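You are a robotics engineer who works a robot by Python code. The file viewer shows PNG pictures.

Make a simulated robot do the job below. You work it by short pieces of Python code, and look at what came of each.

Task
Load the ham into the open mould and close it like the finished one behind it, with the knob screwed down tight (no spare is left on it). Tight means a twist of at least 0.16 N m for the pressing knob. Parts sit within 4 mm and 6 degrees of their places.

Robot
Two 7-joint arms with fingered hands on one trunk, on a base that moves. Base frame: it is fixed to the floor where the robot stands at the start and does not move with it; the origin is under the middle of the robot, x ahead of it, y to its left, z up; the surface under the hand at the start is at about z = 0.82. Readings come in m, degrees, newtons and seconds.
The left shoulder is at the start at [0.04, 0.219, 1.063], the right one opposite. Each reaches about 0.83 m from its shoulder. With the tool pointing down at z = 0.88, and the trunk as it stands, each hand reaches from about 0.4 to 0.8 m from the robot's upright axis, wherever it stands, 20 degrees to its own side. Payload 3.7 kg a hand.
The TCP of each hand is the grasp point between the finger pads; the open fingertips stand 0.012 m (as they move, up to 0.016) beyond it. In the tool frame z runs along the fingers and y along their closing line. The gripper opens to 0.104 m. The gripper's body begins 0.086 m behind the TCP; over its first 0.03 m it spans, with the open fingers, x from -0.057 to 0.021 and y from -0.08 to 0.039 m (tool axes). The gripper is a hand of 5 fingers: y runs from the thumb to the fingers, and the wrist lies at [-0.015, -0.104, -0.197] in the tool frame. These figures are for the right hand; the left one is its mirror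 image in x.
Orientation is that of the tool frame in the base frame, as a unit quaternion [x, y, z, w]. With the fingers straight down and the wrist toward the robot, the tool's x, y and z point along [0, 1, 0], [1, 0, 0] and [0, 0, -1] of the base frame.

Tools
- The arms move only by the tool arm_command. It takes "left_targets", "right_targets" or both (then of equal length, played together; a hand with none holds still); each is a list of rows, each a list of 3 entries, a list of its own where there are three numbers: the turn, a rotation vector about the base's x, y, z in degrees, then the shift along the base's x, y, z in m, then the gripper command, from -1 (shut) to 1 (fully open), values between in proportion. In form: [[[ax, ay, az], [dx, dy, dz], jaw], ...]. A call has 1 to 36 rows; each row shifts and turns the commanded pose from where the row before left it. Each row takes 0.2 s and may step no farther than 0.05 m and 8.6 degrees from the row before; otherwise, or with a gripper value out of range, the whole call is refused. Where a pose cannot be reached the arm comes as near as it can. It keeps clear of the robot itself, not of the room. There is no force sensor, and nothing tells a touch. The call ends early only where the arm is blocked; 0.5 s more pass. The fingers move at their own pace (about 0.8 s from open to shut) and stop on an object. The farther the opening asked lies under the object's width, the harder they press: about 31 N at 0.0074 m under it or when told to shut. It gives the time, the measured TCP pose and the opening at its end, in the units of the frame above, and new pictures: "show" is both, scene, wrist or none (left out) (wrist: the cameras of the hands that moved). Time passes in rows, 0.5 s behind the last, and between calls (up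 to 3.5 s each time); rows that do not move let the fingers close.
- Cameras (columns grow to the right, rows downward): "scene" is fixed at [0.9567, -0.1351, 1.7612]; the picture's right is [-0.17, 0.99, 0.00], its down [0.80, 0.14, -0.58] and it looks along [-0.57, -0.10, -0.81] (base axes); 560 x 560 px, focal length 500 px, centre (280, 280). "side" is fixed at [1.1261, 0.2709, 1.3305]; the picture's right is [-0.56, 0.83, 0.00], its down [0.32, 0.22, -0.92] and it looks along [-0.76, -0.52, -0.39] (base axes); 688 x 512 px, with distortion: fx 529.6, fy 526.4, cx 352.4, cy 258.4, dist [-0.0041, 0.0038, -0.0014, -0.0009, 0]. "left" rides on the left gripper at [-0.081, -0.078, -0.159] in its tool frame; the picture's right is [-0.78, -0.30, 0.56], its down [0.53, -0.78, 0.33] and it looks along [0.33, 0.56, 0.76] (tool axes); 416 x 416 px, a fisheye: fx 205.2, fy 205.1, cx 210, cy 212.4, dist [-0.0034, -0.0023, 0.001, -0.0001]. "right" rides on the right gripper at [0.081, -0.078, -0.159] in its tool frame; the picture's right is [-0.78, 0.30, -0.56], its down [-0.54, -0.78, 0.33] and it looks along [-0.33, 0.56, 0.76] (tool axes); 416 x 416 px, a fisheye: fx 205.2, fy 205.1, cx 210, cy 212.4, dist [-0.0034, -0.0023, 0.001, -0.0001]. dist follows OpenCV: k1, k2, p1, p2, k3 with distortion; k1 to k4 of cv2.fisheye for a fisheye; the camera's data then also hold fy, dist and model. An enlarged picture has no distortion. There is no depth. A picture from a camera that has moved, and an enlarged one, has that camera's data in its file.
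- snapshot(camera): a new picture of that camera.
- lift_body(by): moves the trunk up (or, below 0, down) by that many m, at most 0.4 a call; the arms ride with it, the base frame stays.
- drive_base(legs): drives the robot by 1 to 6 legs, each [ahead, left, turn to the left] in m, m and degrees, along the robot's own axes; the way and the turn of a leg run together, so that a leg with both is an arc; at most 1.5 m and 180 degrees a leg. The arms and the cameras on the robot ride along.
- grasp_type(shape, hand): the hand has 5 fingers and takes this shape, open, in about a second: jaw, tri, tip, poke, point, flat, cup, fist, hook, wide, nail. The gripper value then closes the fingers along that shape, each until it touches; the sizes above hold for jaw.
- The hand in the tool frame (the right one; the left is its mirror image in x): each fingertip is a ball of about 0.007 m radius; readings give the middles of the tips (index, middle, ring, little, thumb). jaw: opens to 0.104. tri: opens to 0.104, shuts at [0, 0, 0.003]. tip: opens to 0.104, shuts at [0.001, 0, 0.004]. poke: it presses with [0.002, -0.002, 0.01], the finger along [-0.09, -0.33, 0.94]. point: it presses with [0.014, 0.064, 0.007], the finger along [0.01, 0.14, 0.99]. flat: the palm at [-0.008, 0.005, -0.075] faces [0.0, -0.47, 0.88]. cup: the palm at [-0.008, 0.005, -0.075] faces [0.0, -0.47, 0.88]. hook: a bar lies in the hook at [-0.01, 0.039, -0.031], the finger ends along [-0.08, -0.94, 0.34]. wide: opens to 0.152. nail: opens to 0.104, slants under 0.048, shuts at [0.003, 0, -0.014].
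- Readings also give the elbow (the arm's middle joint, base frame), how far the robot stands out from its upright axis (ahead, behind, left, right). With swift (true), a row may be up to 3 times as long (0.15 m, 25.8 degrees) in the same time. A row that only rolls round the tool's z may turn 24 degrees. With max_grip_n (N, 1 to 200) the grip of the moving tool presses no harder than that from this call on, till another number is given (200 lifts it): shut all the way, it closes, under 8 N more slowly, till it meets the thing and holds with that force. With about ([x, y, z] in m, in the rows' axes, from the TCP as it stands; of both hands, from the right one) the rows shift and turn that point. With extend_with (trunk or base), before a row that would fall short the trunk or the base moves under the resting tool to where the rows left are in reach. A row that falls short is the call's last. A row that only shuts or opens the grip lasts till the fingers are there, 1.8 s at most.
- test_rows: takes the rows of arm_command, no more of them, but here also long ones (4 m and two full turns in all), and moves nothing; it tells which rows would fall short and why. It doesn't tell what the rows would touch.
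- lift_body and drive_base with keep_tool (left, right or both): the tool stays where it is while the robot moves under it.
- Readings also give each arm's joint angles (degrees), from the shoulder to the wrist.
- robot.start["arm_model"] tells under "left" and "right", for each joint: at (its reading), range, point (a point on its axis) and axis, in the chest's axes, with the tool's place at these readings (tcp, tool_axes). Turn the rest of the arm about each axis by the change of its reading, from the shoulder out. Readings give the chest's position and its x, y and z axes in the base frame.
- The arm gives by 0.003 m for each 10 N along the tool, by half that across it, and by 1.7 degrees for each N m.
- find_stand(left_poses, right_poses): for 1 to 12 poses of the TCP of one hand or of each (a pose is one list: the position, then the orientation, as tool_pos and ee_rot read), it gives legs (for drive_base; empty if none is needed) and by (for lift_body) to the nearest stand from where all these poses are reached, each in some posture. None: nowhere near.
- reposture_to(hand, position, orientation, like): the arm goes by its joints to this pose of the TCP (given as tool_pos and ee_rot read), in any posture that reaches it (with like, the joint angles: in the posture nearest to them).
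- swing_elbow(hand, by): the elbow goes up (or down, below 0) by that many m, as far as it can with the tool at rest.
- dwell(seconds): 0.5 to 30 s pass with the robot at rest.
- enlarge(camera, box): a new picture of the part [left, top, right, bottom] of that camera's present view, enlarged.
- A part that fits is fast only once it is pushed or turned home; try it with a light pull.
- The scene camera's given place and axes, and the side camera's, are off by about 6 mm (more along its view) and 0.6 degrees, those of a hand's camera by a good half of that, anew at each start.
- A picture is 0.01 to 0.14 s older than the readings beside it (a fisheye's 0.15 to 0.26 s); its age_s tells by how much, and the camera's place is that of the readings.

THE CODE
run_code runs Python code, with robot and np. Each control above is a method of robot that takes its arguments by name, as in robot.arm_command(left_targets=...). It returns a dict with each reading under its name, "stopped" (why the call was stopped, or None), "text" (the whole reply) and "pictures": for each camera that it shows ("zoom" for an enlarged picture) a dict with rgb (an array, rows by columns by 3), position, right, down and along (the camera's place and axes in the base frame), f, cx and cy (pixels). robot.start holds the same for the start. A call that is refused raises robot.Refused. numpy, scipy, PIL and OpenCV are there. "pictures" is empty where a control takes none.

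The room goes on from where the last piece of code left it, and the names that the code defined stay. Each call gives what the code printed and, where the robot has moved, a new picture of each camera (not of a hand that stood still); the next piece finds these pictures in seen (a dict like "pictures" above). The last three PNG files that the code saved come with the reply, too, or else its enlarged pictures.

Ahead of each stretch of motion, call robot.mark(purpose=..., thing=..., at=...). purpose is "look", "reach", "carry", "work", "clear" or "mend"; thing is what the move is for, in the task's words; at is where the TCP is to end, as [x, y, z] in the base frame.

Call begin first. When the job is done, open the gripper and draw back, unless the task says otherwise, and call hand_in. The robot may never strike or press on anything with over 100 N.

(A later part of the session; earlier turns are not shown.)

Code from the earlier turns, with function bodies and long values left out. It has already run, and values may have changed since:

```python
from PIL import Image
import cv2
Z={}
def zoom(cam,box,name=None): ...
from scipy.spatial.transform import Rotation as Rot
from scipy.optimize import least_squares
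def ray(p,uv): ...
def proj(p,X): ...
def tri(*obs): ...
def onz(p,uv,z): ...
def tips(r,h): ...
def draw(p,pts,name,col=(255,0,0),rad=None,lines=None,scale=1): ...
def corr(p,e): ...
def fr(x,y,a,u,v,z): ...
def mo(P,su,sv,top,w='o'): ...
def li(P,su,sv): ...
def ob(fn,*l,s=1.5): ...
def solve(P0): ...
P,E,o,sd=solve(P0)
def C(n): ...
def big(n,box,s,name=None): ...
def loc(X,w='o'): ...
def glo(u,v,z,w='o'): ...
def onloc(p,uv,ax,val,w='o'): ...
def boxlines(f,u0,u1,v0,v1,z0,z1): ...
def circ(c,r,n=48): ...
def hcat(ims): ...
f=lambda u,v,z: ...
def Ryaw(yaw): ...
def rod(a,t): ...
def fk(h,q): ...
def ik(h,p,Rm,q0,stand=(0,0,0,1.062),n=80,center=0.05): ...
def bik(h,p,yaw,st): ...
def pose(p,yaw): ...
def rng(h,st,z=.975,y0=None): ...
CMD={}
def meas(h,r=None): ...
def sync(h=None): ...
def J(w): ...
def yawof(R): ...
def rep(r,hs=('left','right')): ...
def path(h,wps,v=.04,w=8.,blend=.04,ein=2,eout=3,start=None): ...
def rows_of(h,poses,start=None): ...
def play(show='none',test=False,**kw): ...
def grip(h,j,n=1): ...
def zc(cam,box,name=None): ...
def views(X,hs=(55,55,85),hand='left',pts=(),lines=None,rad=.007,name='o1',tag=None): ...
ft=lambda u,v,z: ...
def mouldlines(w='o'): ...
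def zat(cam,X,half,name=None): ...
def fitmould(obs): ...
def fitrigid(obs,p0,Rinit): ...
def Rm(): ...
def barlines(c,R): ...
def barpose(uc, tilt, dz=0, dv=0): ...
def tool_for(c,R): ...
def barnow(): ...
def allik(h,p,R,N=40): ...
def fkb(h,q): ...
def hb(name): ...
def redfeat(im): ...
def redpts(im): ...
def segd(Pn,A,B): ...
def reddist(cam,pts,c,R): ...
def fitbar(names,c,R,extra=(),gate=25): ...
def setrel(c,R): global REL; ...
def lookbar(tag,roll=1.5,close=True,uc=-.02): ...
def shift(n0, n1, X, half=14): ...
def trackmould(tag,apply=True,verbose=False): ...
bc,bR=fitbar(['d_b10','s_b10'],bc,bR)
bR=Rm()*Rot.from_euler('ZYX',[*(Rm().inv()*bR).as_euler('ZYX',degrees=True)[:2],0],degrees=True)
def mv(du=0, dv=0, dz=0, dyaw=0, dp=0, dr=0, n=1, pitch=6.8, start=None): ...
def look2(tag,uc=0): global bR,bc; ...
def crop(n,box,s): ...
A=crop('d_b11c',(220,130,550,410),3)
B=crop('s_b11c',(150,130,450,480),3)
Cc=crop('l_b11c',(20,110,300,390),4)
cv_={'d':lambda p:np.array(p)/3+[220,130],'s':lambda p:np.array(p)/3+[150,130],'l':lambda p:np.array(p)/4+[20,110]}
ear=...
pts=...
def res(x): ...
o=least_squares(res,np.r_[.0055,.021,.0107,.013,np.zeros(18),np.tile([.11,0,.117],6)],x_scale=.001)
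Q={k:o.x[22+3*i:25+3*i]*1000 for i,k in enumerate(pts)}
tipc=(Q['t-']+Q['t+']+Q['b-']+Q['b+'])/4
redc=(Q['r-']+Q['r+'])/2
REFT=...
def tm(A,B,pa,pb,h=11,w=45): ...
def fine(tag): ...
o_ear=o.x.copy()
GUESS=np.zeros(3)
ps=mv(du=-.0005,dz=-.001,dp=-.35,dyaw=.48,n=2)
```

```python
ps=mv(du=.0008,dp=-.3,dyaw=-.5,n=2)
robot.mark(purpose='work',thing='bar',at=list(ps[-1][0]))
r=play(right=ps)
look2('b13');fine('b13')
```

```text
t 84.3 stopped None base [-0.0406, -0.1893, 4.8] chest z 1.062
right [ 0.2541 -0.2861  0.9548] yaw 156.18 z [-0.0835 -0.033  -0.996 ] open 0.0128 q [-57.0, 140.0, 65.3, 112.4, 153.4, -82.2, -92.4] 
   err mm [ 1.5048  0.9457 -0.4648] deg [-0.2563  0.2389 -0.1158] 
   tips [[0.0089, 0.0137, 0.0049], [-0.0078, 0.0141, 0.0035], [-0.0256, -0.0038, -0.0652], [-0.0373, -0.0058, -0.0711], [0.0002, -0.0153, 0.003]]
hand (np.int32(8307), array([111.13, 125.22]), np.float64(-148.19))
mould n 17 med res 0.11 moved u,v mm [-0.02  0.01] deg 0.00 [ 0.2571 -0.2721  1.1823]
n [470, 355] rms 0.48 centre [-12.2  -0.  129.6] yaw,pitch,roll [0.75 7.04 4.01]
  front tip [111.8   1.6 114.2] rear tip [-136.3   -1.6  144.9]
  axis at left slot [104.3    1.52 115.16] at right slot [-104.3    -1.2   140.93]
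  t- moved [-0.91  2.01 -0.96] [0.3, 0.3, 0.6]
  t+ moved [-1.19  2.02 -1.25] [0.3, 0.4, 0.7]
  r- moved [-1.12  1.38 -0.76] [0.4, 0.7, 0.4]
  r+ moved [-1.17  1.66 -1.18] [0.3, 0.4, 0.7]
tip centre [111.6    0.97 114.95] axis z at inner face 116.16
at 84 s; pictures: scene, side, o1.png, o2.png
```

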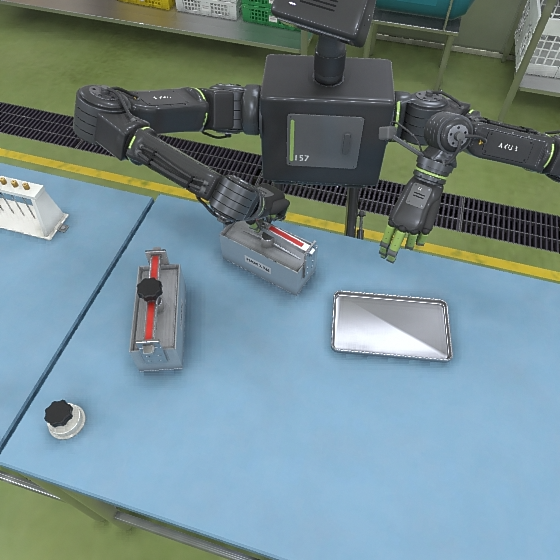

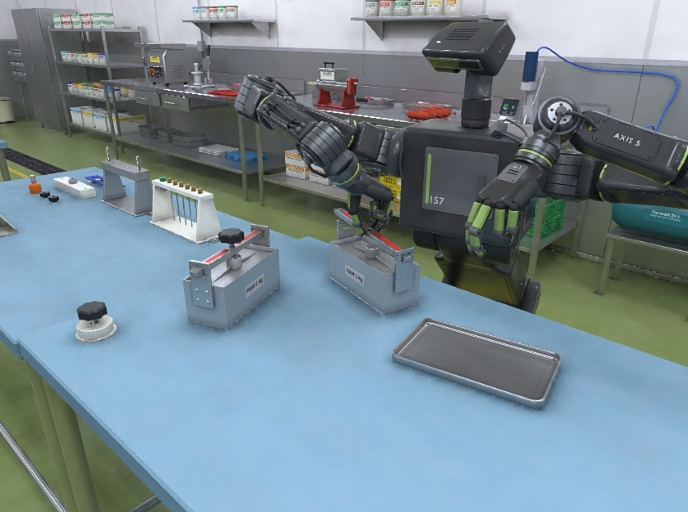

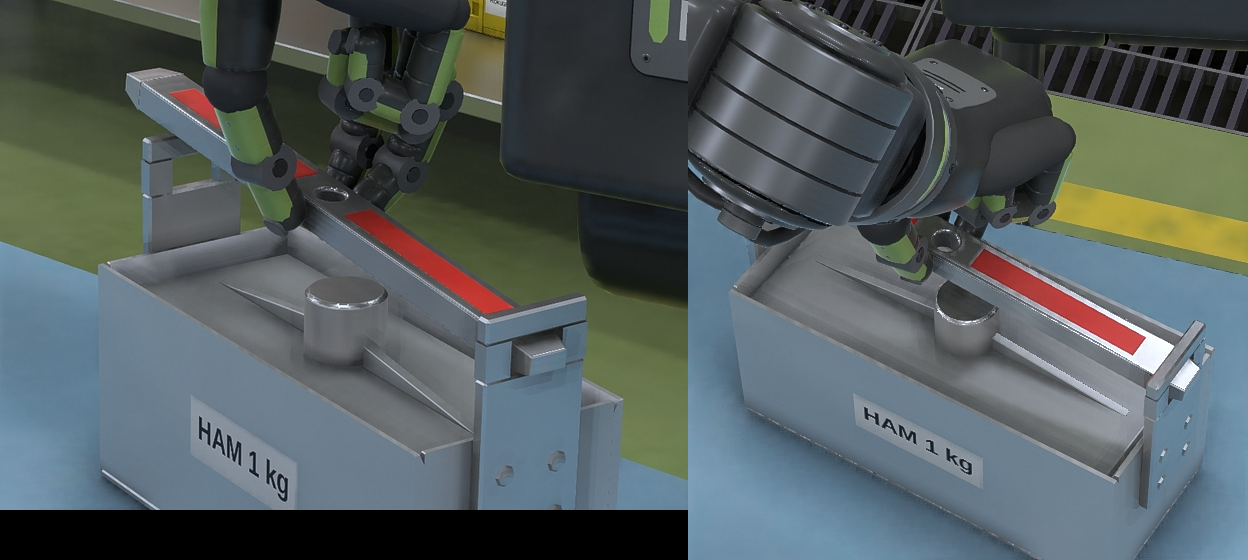

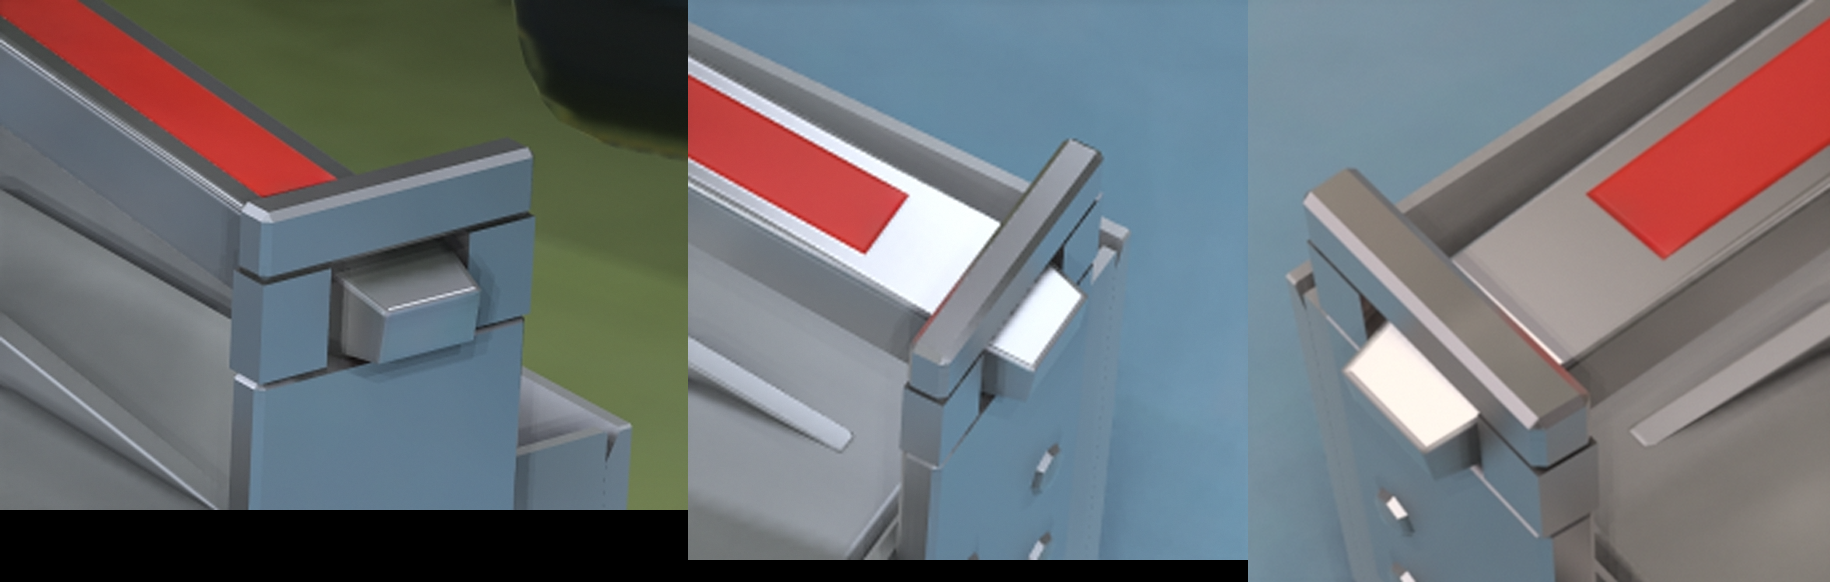

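```python
ps=mv(du=.0006,dp=-.4,dz=.0002,dyaw=-.45,n=2)
robot.mark(purpose='work',thing='bar',at=list(ps[-1][0]))
r=play(right=ps)
look2('b14');fine('b14')
```

```text
t 85.2 stopped None base [-0.0405, -0.1892, 4.8] chest z 1.062
right [ 0.2541 -0.2852  0.956 ] yaw 155.79 z [-0.0802 -0.0234 -0.9965] open 0.0128 q [-56.9, 139.7, 65.4, 112.7, 153.4, -81.6, -92.1] 
   err mm [1.3343 1.3235 0.6417] deg [-0.1035  0.1899 -0.097 ] 
   tips [[0.0089, 0.0137, 0.0049], [-0.0078, 0.0141, 0.0035], [-0.0256, -0.0038, -0.0652], [-0.0373, -0.0058, -0.0711], [0.0002, -0.0153, 0.003]]
hand (np.int32(8323), array([111.07, 125.93]), np.float64(-148.43))
mould n 17 med res 0.11 moved u,v mm [ 0.02 -0.01] deg -0.00 [ 0.2571 -0.2721  1.1823]
n [467, 354] rms 0.49 centre [-11.2   0.6 129.8] yaw,pitch,roll [0.35 6.78 3.82]
  front tip [112.9   1.4 115.1] rear tip [-135.4   -0.1  144.6]
  axis at left slot [104.3    1.33 116.1 ] at right slot [-104.3     0.07  140.9 ]
  t- moved [-0.09  2.07 -0.38] [0.2, 0.6, 0.7]
  t+ moved [-0.32  2.07 -0.66] [0.2, 0.6, 0.8]
  r- moved [-0.12  1.79 -0.26] [0.6, 0.6]
  r+ moved [-0.28  1.83 -0.64] [0.2, 0.6, 0.8]
tip centre [112.55   1.08 115.51] axis z at inner face 116.79
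at 85 s; pictures: scene, side, o1.png, o2.png
```

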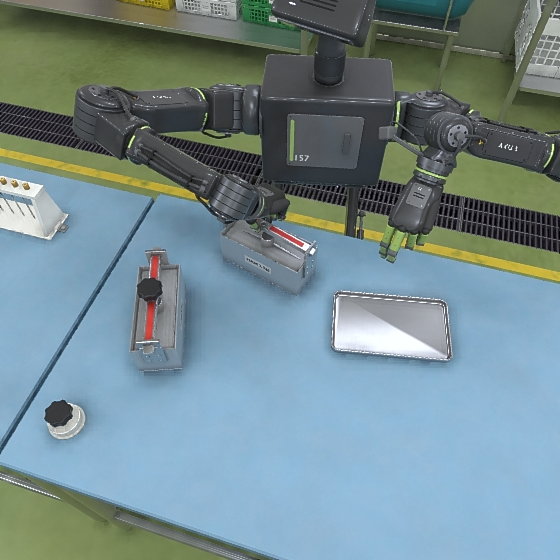

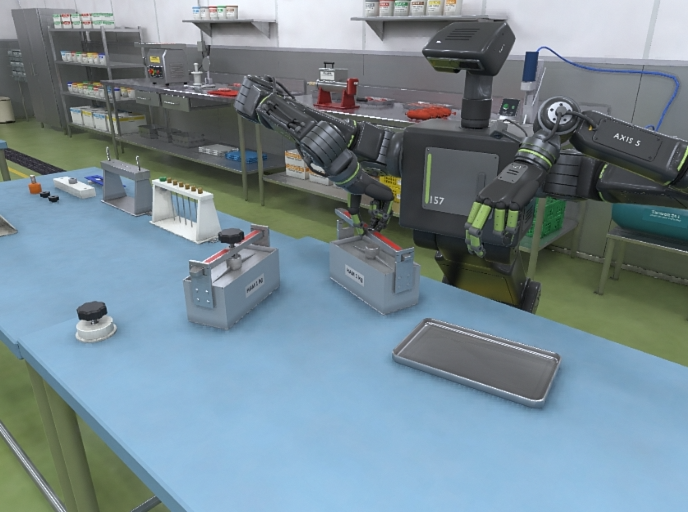

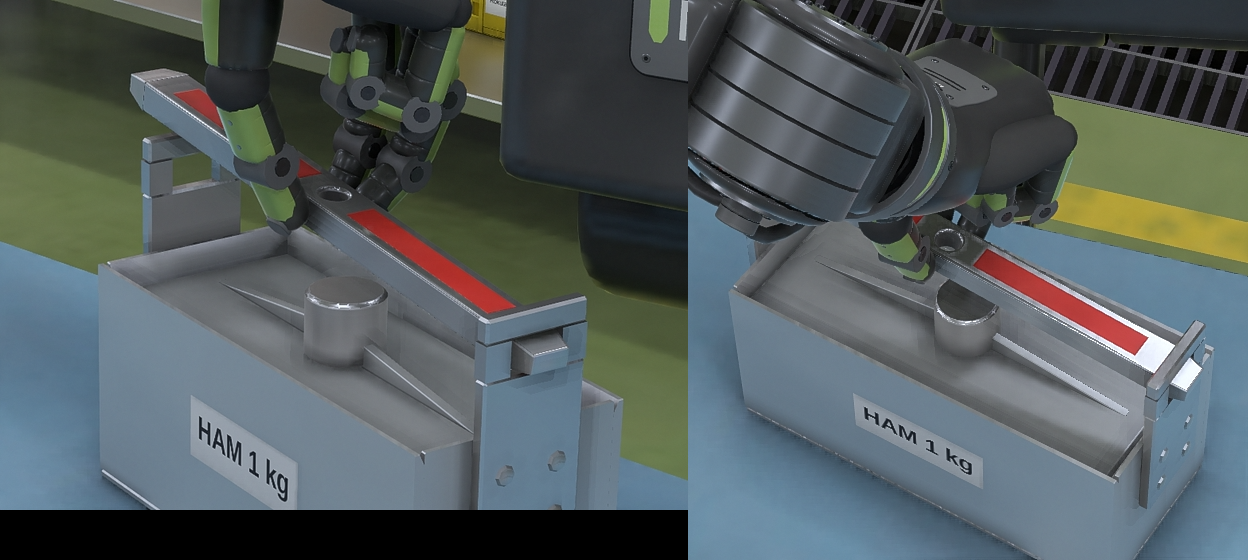

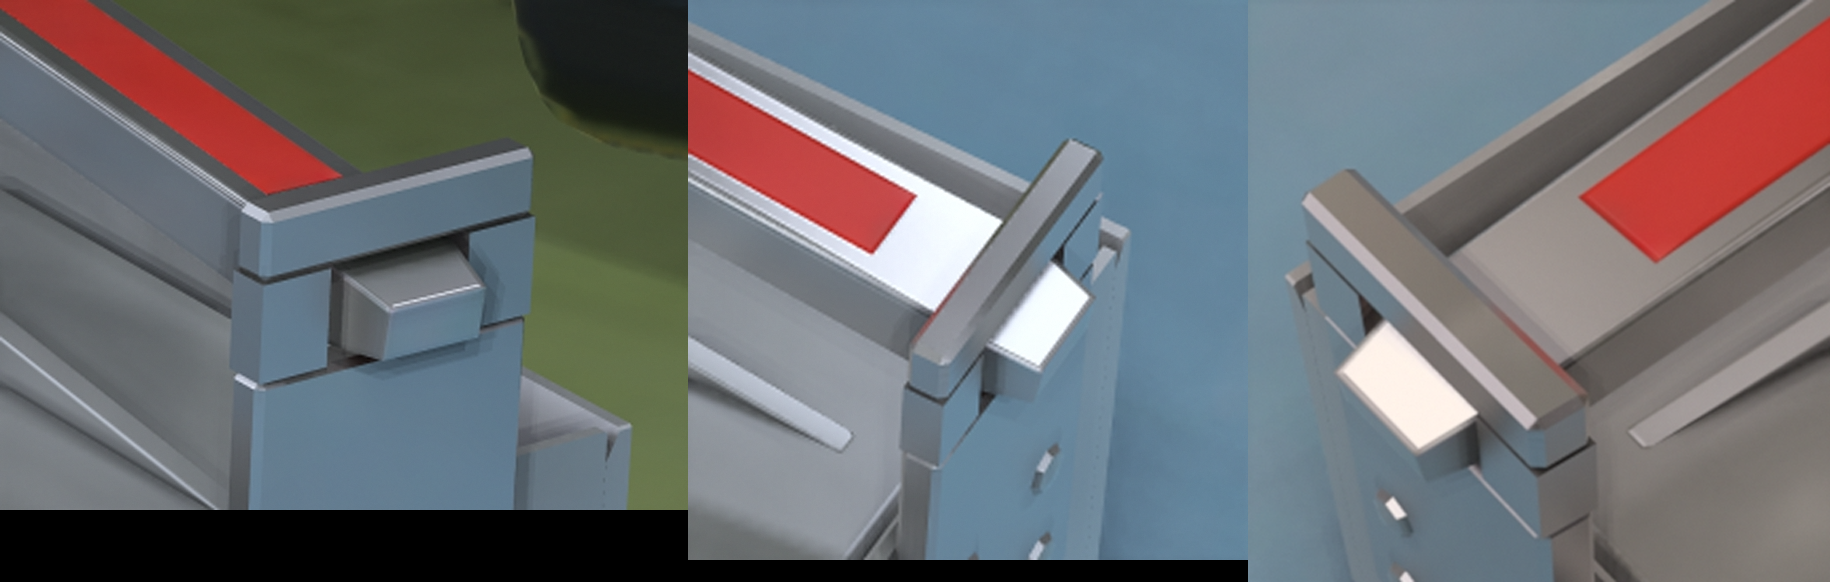

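```python
def fine2(tag):
    import io,contextlib
    b=io.StringIO()
    with contextlib.redirect_stdout(b): fine(tag)
    s=b.getvalue();print(s.splitlines()[-1])
    l=s.splitlines()[-1];t=np.array([float(x) for x in l[l.index('[')+1:l.index(']')].split()]);return t,float(l.split()[-1])
ps=mv(dyaw=-.4,dv=-.0004,n=2)
robot.mark(purpose='work',thing='bar',at=list(ps[-1][0]))
r=play(right=ps)
look2('b15');t,zf=fine2('b15')
if abs(t[1])<.45 and 116.65<zf<117.35:
    ps=mv(du=.004,n=4)
    r=play(right=ps)
    GUESS=Rm().apply([.0035,0,-.0004])
    look2('b16');fine('b16')
```

```text
t 85.9 stopped None base [-0.0405, -0.1892, 4.8] chest z 1.062
right [ 0.2551 -0.2865  0.9559] yaw 155.63 z [-0.0774 -0.0238 -0.9967] open 0.0128 q [-57.0, 139.8, 65.3, 112.5, 153.3, -81.6, -92.3] 
   err mm [2.0011 0.1711 0.5417] deg [-0.1428  0.0289  0.1476] 
   tips [[0.0093, 0.014, 0.004], [-0.0078, 0.0141, 0.0035], [-0.0256, -0.0038, -0.0652], [-0.0373, -0.0058, -0.0711], [0.0002, -0.0153, 0.003]]
hand (np.int32(8335), array([110.8 , 126.33]), np.float64(-148.6))
mould n 17 med res 0.10 moved u,v mm [-0.02  0.01] deg -0.00 [ 0.2571 -0.2721  1.1823]
n [456, 356] rms 0.55 centre [-10.8  -0.3 129.1] yaw,pitch,roll [0.68 6.82 4.01]
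  front tip [113.3   1.2 114.3] rear tip [-134.9   -1.8  143.9]
  axis at left slot [104.3    1.1  115.34] at right slot [-104.3    -1.39  140.28]
tip centre [112.85   0.62 114.95] axis z at inner face 116.26
at 86 s; pictures: scene, side, o1.png, o2.png
```

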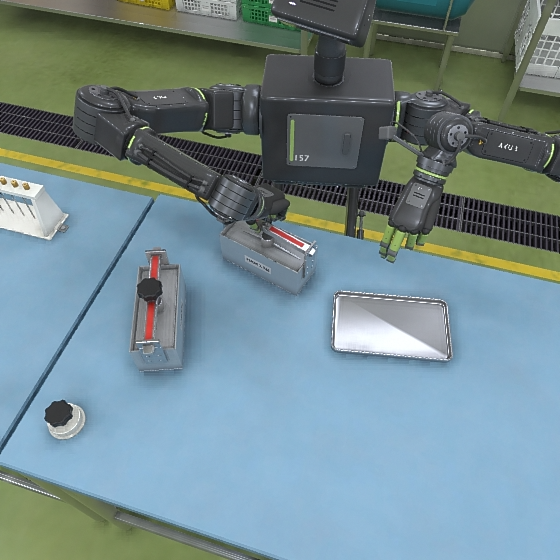

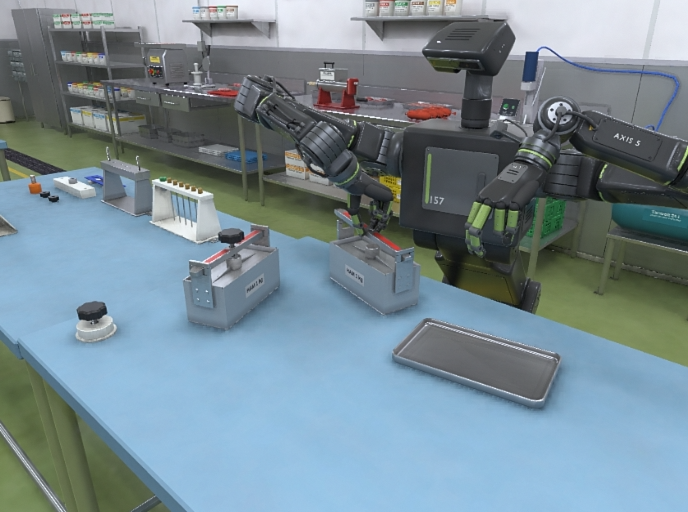

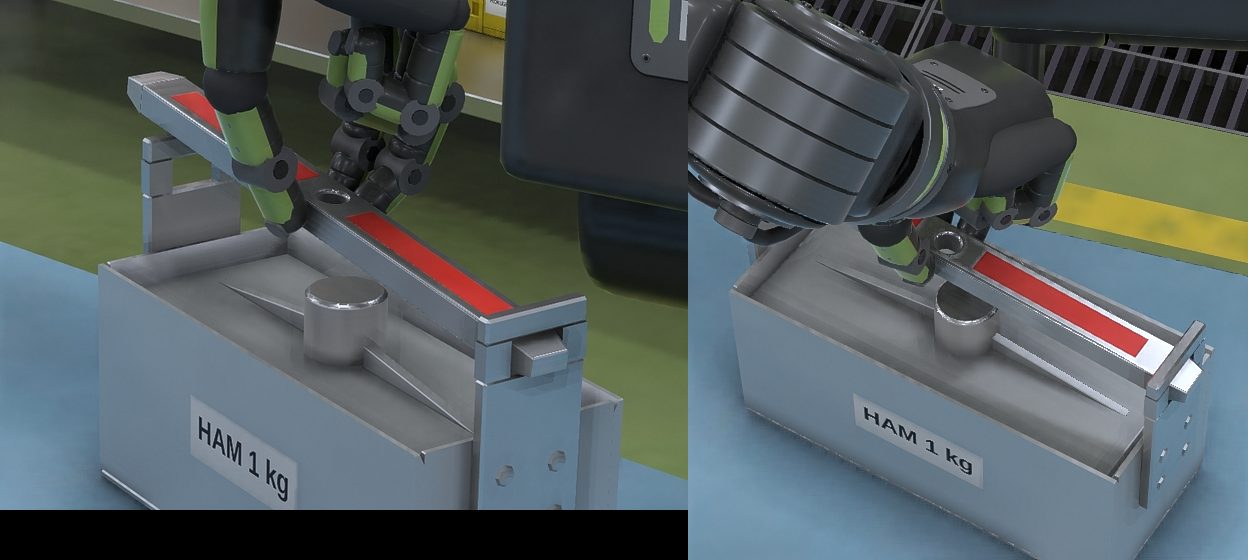

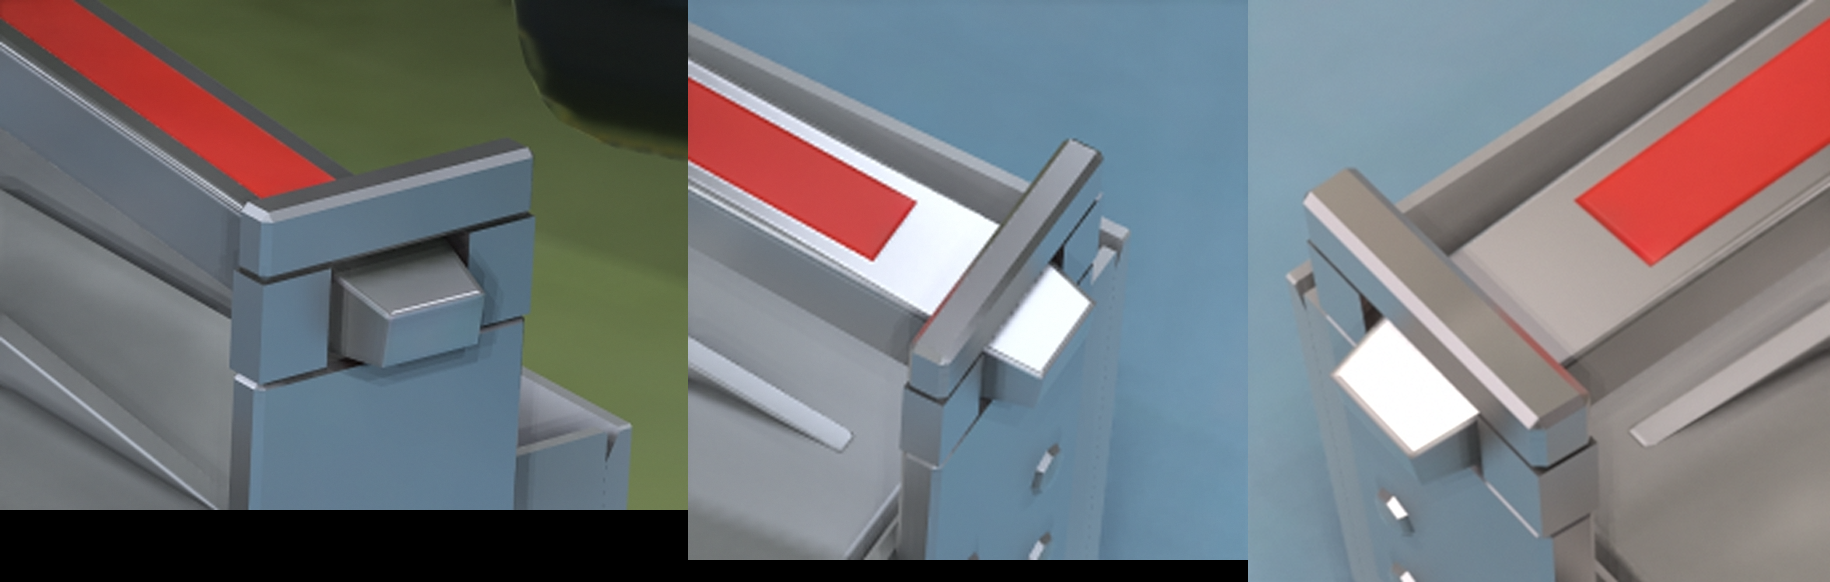

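```python
ps=mv(dyaw=-.35,dp=-.15,dz=.0002,n=1)
ps+=mv(du=.0012,dp=-.15,dz=.0001,n=2,start=ps[-1][:2])
ps+=mv(du=.0012,dp=-.25,dz=.0002,n=2,start=ps[-1][:2])
robot.mark(purpose='work',thing='bar',at=list(ps[-1][0]))
r=play(right=ps)
GUESS=Rm().apply([.0015,0.0005,-.0004])
look2('b16');fine('b16')
```

```text
t 87.1 stopped None base [-0.0405, -0.1892, 4.8] chest z 1.062
right [ 0.2551 -0.2851  0.955 ] yaw 155.33 z [-0.074  -0.0142 -0.9972] open 0.0127 q [-56.9, 139.5, 65.4, 112.9, 153.3, -81.0, -92.1] 
   err mm [ 1.1493 -0.5927 -0.5246] deg [-0.1272  0.0308  0.1624] 
   tips [[0.0093, 0.014, 0.004], [-0.0078, 0.0141, 0.0035], [-0.0256, -0.0038, -0.0652], [-0.0373, -0.0058, -0.0711], [0.0002, -0.0153, 0.003]]
hand (np.int32(8350), array([110.58, 126.86]), np.float64(-148.75))
mould n 18 med res 0.09 moved u,v mm [ 0.02 -0.01] deg 0.00 [ 0.2571 -0.2721  1.1824]
n [456, 375] rms 0.58 centre [ -9.3  -0.  129.5] yaw,pitch,roll [0.21 6.5  3.86]
  front tip [114.9   0.4 115.3] rear tip [-133.5   -0.5  143.6]
  axis at left slot [104.3    0.38 116.52] at right slot [-104.3    -0.39  140.29]
  t- moved [ 1.69  1.14 -0.18] [0.5, 0.5, 0.9]
  t+ moved [ 1.53  1.12 -0.42] [0.5, 0.5, 0.9]
  r- moved [1.26 0.29 0.04] [1.0, 1.1, 0.5]
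  r+ moved [ 1.45  0.76 -0.19] [0.7, 0.7]
tip centre [114.24   0.07 115.83] axis z at inner face 117.24
at 87 s; pictures: scene, side, o1.png, o2.png
```

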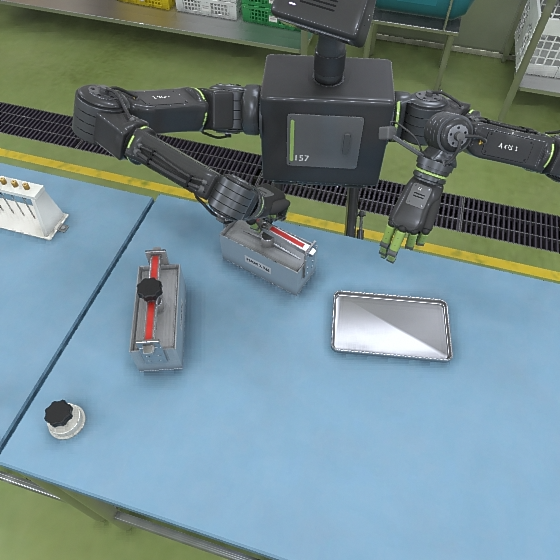

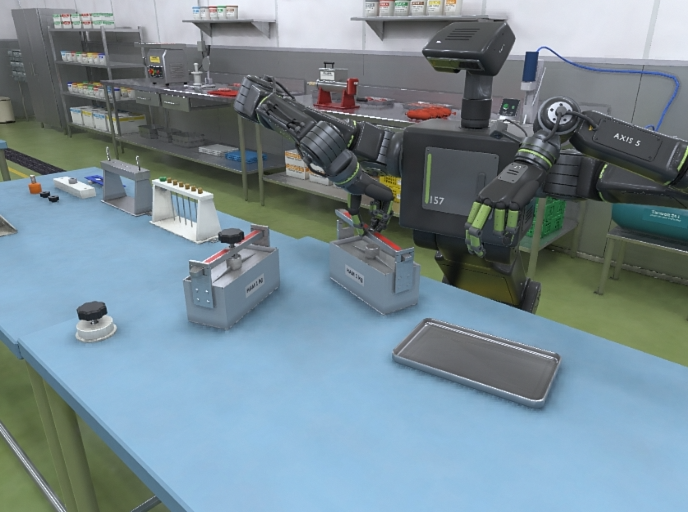

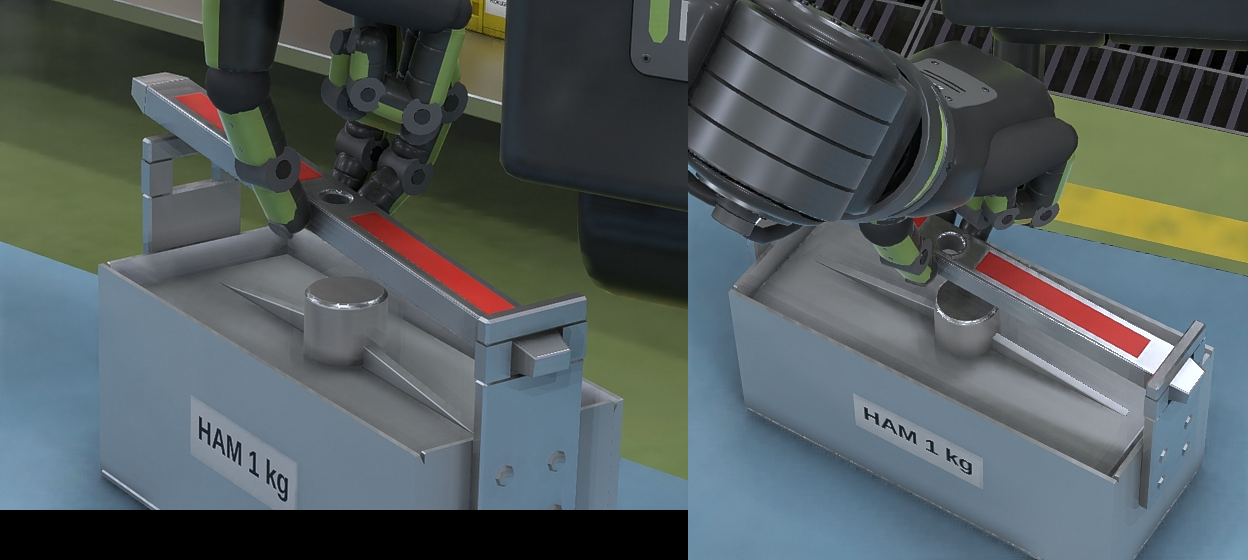

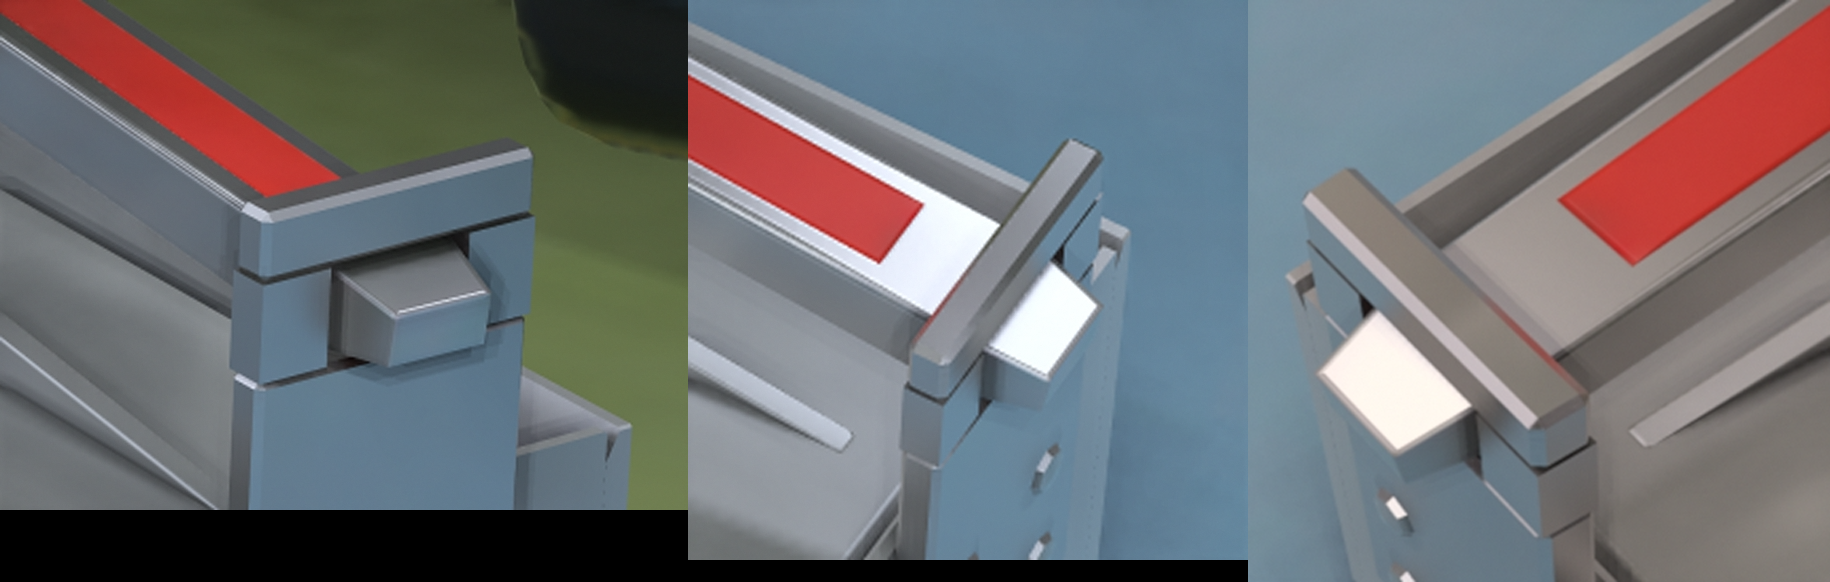

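```python
ps=mv(du=.007,pitch=6.4,n=4)
robot.mark(purpose='work',thing='bar',at=list(ps[-1][0]))
r=play(right=ps)
look2('b17')
```

```text
t 88.2 stopped None base [-0.0405, -0.1893, 4.8] chest z 1.062
right [ 0.2584 -0.2771  0.9541] yaw 155.33 z [-0.0729 -0.0159 -0.9972] open 0.0127 q [-57.4, 140.9, 65.6, 111.9, 153.5, -80.5, -92.1] 
   err mm [ 1.8147  0.9691 -0.6443] deg [-0.2236 -0.0309  0.1663] 
   tips [[0.0096, 0.0142, 0.0053], [-0.0078, 0.0141, 0.0035], [-0.0256, -0.0038, -0.0652], [-0.0373, -0.0058, -0.0711], [0.0011, -0.0146, 0.0031]]
hand (np.int32(8429), array([110.65, 125.44]), np.float64(-148.24))
mould n 16 med res 0.11 moved u,v mm [-0.01 -0.  ] deg -0.01 [ 0.2571 -0.2721  1.1823]
n [413, 354] rms 0.45 centre [ -2.5   0.3 128.2] yaw,pitch,roll [-0.02  6.53  4.6 ]
  front tip [121.7   0.2 114. ] rear tip [-126.7    0.3  142.4]
  axis at left slot [104.3    0.25 115.97] at right slot [-104.3     0.33  139.85]
at 88 s; pictures: scene, right, side, o1.png, o2.png
```

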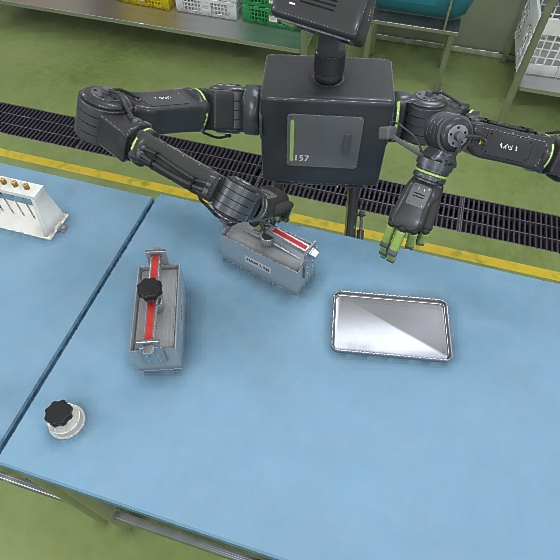

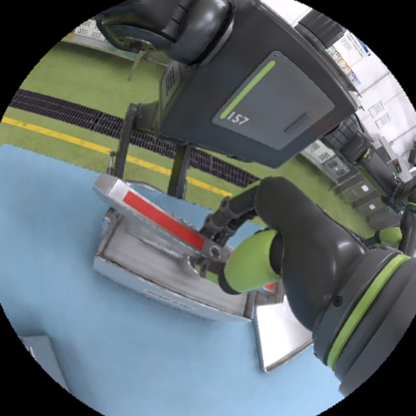

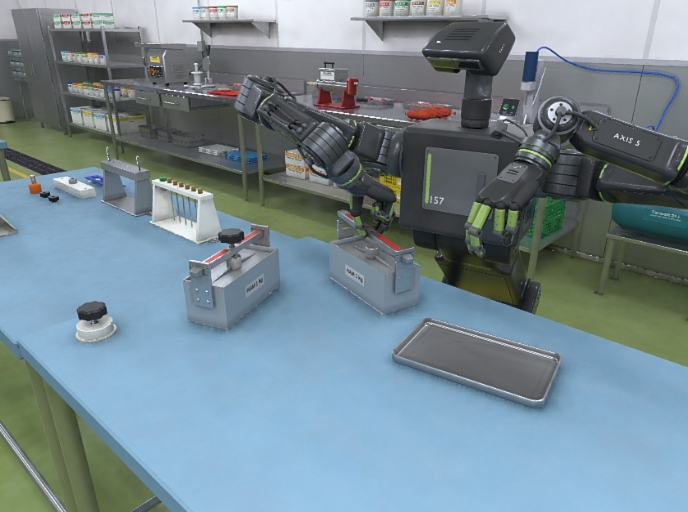

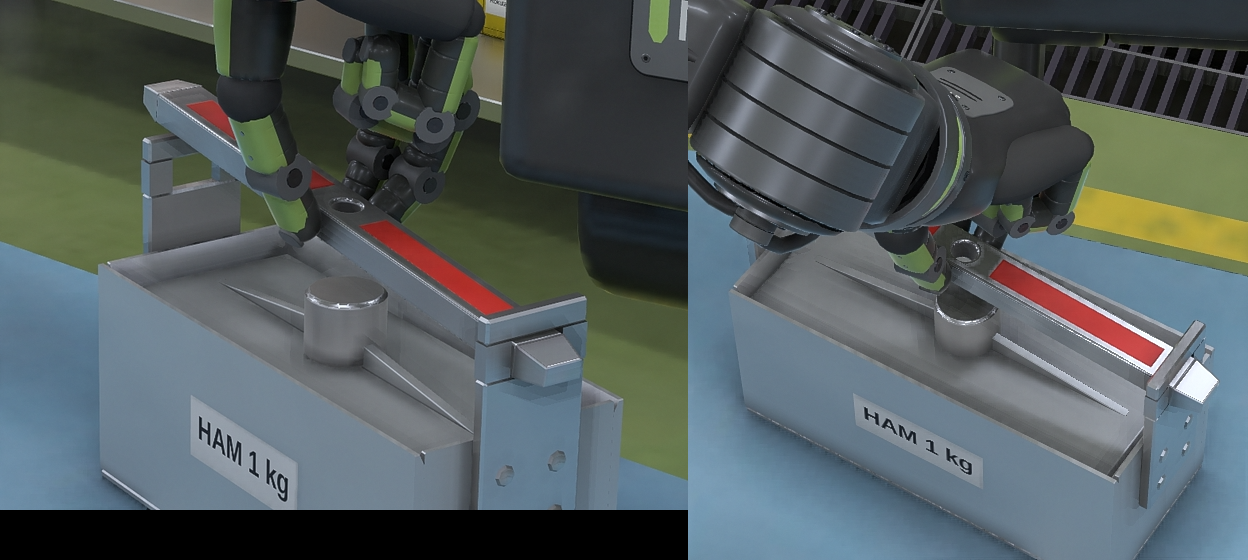

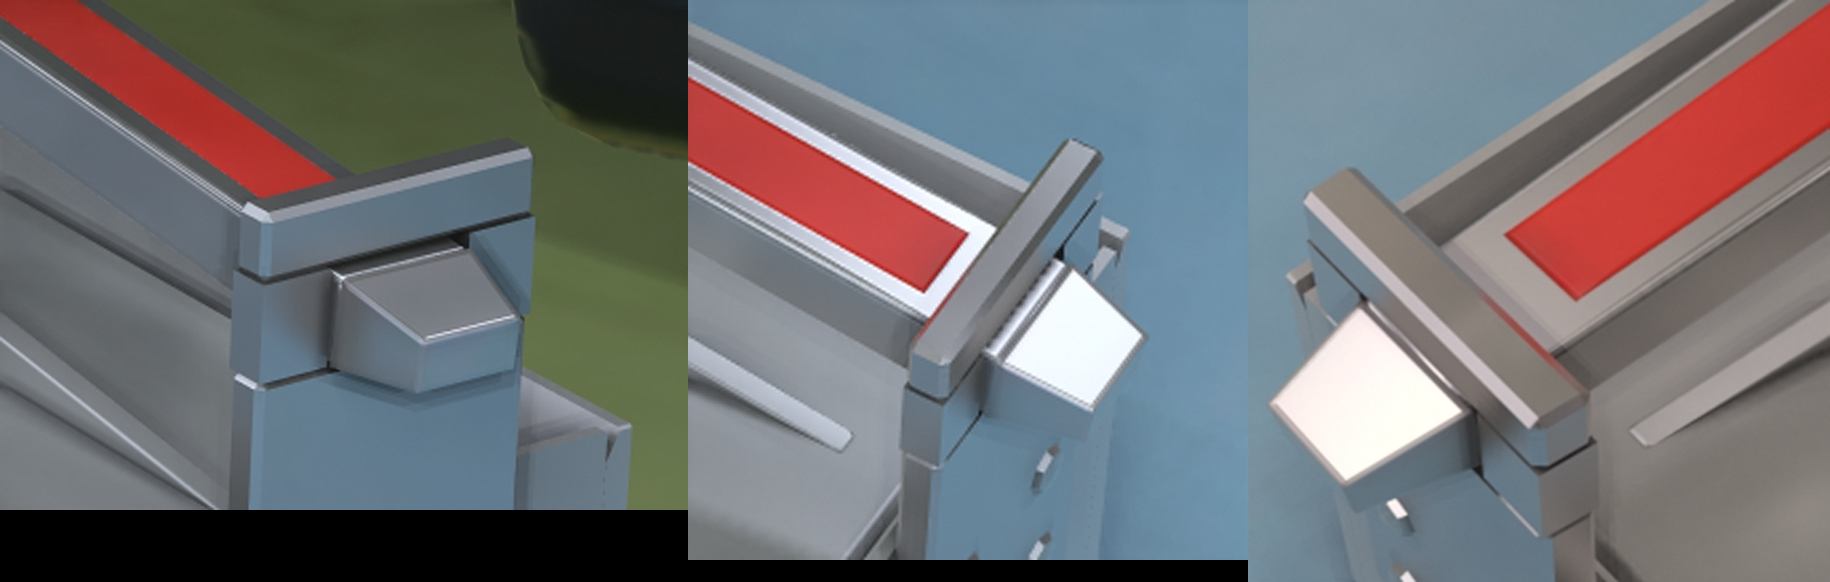

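```python
ps=mv(du=.009,pitch=6.4,n=3)
ps2=mv(du=.0205,pitch=6.5,n=5,start=ps[-1][:2])
t=play(right=ps+ps2,test=True)
robot.mark(purpose='work',thing='bar',at=list(ps2[-1][0]))
if 'every row' in t['text']:
    r=play(right=ps);o0=np.array([P['ox'],P['oy']])
    look2('b18')
    if np.linalg.norm(o0-[P['ox'],P['oy']])<.0006 and loc(bc)[0]>.0045:
        r=play(right=ps2);look2('b19',uc=.005)
```

```text
8 every row is in reach
right fingertips at the last pose, as now bent (base frame): [[0.252, -0.253, 0.948], [0.258, -0.237, 0.948], [0.287, -0.229, 1.015], [0.294, -0.219, 1.02], [0.281, -0.258, 0.948]]
t 89.1 stopped None base [-0.0405, -0.1892, 4.8] chest z 1.062
right [ 0.2594 -0.2686  0.9537] yaw 155.33 z [-0.0729 -0.0159 -0.9972] open 0.0127 q [-58.0, 142.5, 65.8, 110.7, 153.7, -80.1, -92.0] 
   err mm [-0.5734  1.1918 -0.0411] deg [-0.2236 -0.0309  0.1663] 
   tips [[0.0096, 0.0142, 0.0053], [-0.0078, 0.0133, 0.0036], [-0.0256, -0.0038, -0.0652], [-0.0373, -0.0058, -0.0711], [0.0011, -0.0146, 0.0031]]
hand (np.int32(8393), array([110.48, 125.03]), np.float64(-148.09))
mould n 19 med res 0.10 moved u,v mm [-0.01  0.02] deg -0.00 [ 0.2571 -0.2721  1.1822]
n [382, 316] rms 0.42 centre [  7.    0.6 127.6] yaw,pitch,roll [-0.28  6.72  4.55]
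  front tip [131.1  -0.  112.9] rear tip [-117.2    1.2  142.2]
  axis at left slot [104.3    0.13 116.1 ] at right slot [-104.3     1.13  140.7 ]
t 90.4 stopped None base [-0.0405, -0.1892, 4.8] chest z 1.062
right [ 0.2685 -0.2491  0.9524] yaw 155.33 z [-0.0729 -0.0159 -0.9972] open 0.0127 q [-59.2, 146.1, 66.4, 107.7, 154.2, -79.3, -92.0] 
   err mm [0.8108 1.8415 0.9795] deg [-0.2236 -0.0309  0.1663] 
   tips [[0.0096, 0.0142, 0.0053], [-0.0078, 0.0133, 0.0036], [-0.0256, -0.0038, -0.0652], [-0.0373, -0.0058, -0.0711], [0.0011, -0.0146, 0.0031]]
hand (np.int32(8422), array([110.45, 125.21]), np.float64(-148.13))
mould n 17 med res 0.10 moved u,v mm [-0.01 -0.01] deg 0.00 [ 0.2571 -0.2721  1.1823]
n [423, 334] rms 0.64 centre [ 26.2   0.5 125.7] yaw,pitch,roll [-0.44  6.88  4.27]
  front tip [150.3  -0.4 110.7] rear tip [-97.9   1.5 140.6]
  axis at left slot [104.3   -0.09 116.26] at right slot [-104.3     1.5   141.42]
at 90 s; pictures: scene, right, side, o1.png, o2.png
```

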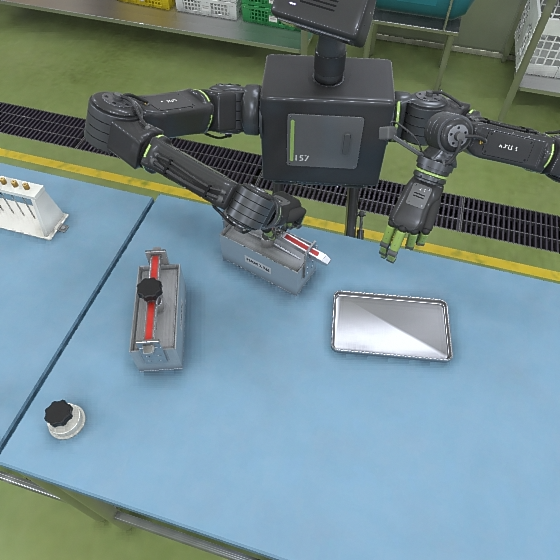

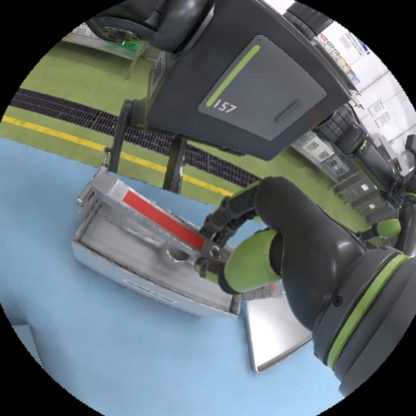

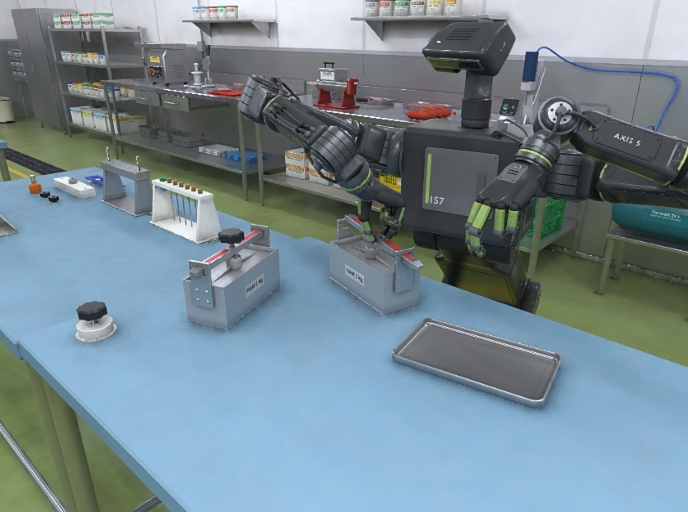

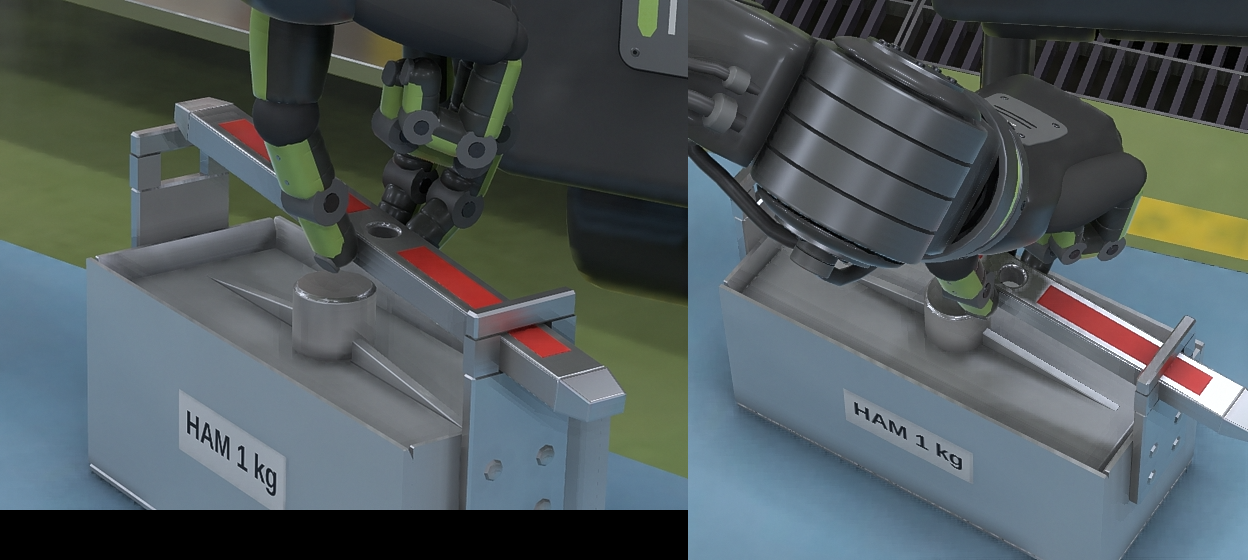

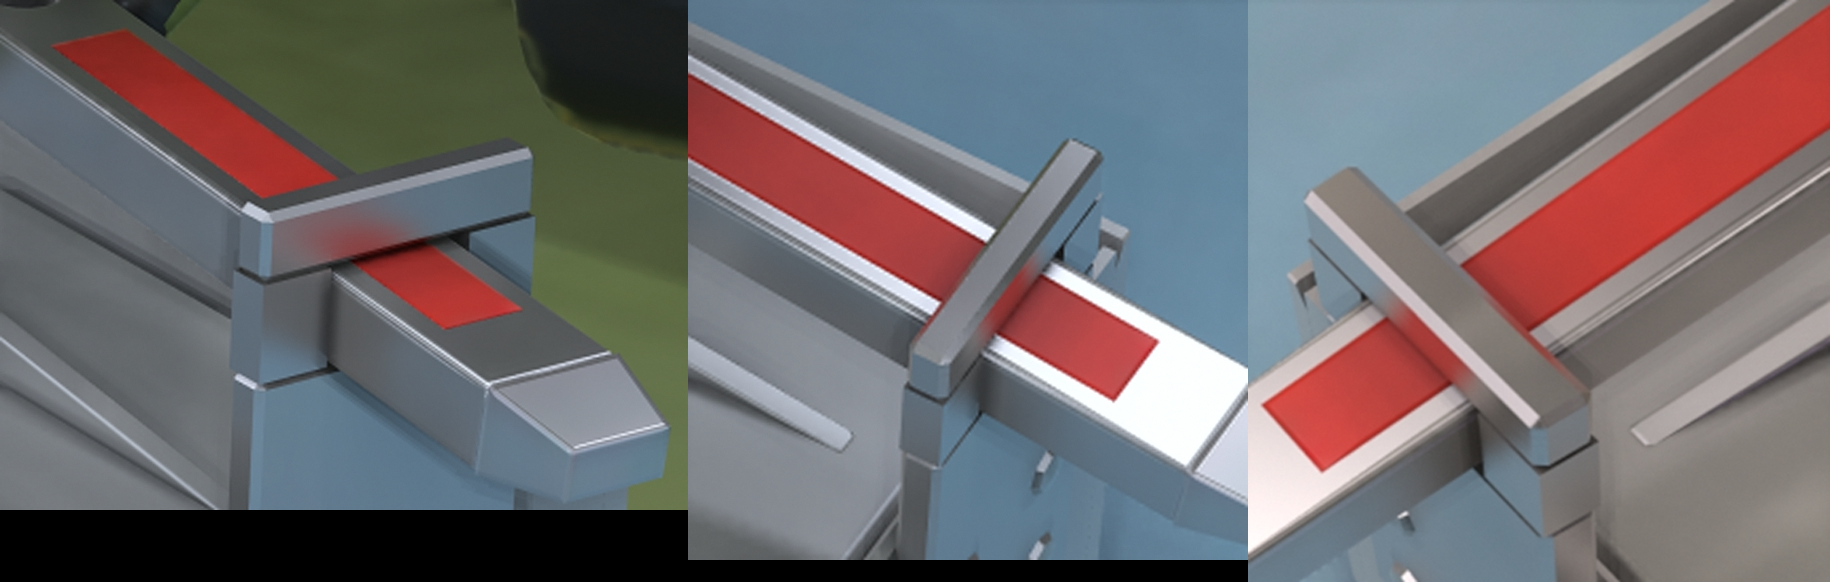

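```python
def about(pt,rv,du=0,n=6,start=None,dz=0,dv=0):
    p,R=start or CMD['right'];out=[]
    for k in range(1,n+1):
        s=k/n;s=s*s*(3-2*s)*.5+s*.5;D=Rot.from_rotvec(Rm().apply(np.radians(rv))*s)
        out.append((pt+D.apply(p-pt)+Rm().apply([du*min(1,3*k/n),dv*s,dz*s]),D*R,-1))
    return out
ps=about(glo(.104,0,.1168),[0,-6.5,.3],du=.001,n=7)
t=play(right=ps,test=True)
robot.mark(purpose='work',thing='bar',at=list(ps[-1][0]))
def look3(tag,uc=0):
    global bc,bR
    print('hand',redfeat(hb('r_gx')))
    views(glo(uc,0,.115),hs=(44,57,45),hand=None,tag=tag)
    trackmould(tag)
    bc,bR=fitbar(['d_'+tag,'s_'+tag],*barnow())
    e=(Rm().inv()*bR).as_euler('ZYX',degrees=True)
    bR=Rm()*Rot.from_euler('ZYX',[e[0],e[1],0],degrees=True)
    a=loc(bc);d=loc(bc+bR.apply([1,0,0]))-a
    print('  axis at left slot',((a+d*(.1043-a[0])/d[0])*1000).round(2),'at right slot',((a+d*(-.1043-a[0])/d[0])*1000).round(2))
    A=zat('side',glo(-.1,0,.12),12,'d_'+tag+'e');B=zat('right',glo(-.1,0,.12),22,'r_'+tag+'e')
    Image.fromarray(hcat([cv2.resize(A['rgb'],None,fx=1.4,fy=1.4,interpolation=cv2.INTER_CUBIC),cv2.resize(B['rgb'],None,fx=1.8,fy=1.8,interpolation=cv2.INTER_CUBIC)])).save('o2.png')
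if 'every row' in t['text']:
    setrel(bc,bR)
    r=play(right=ps);look3('b20',uc=.005)
```

```text
7 every row is in reach
right fingertips at the last pose, as now bent (base frame): [[0.252, -0.253, 0.937], [0.259, -0.237, 0.94], [0.284, -0.236, 1.008], [0.291, -0.226, 1.015], [0.282, -0.257, 0.938]]
t 92.3 stopped None base [-0.0405, -0.1892, 4.8] chest z 1.062
right [ 0.2687 -0.2504  0.9424] yaw 155.87 z [-0.0285  0.0957 -0.995 ] open 0.0127 q [-60.5, 141.5, 67.2, 111.4, 152.1, -74.7, -96.0] 
   err mm [0.6382 0.7507 0.1675] deg [ 0.1769 -0.1278 -0.0404] 
   tips [[0.0096, 0.0142, 0.0053], [-0.0084, 0.016, 0.0035], [-0.0256, -0.0038, -0.0652], [-0.0373, -0.0058, -0.0711], [0.0011, -0.0146, 0.0031]]
hand (np.int32(8348), array([110.61, 125.42]), np.float64(-148.2))
mould n 17 med res 0.12 moved u,v mm [-0.01 -0.02] deg -0.00 [ 0.2571 -0.2721  1.1823]
n [420, 378] rms 0.61 centre [ 27.9  -0.2 116.5] yaw,pitch,roll [-0.09  0.18  4.  ]
  front tip [152.9  -0.4 116.2] rear tip [-97.1  -0.  116.9]
  axis at left slot [104.3   -0.32 116.31] at right slot [-104.3    -0.01  116.96]
at 92 s; pictures: scene, right, side, o1.png, o2.png
```

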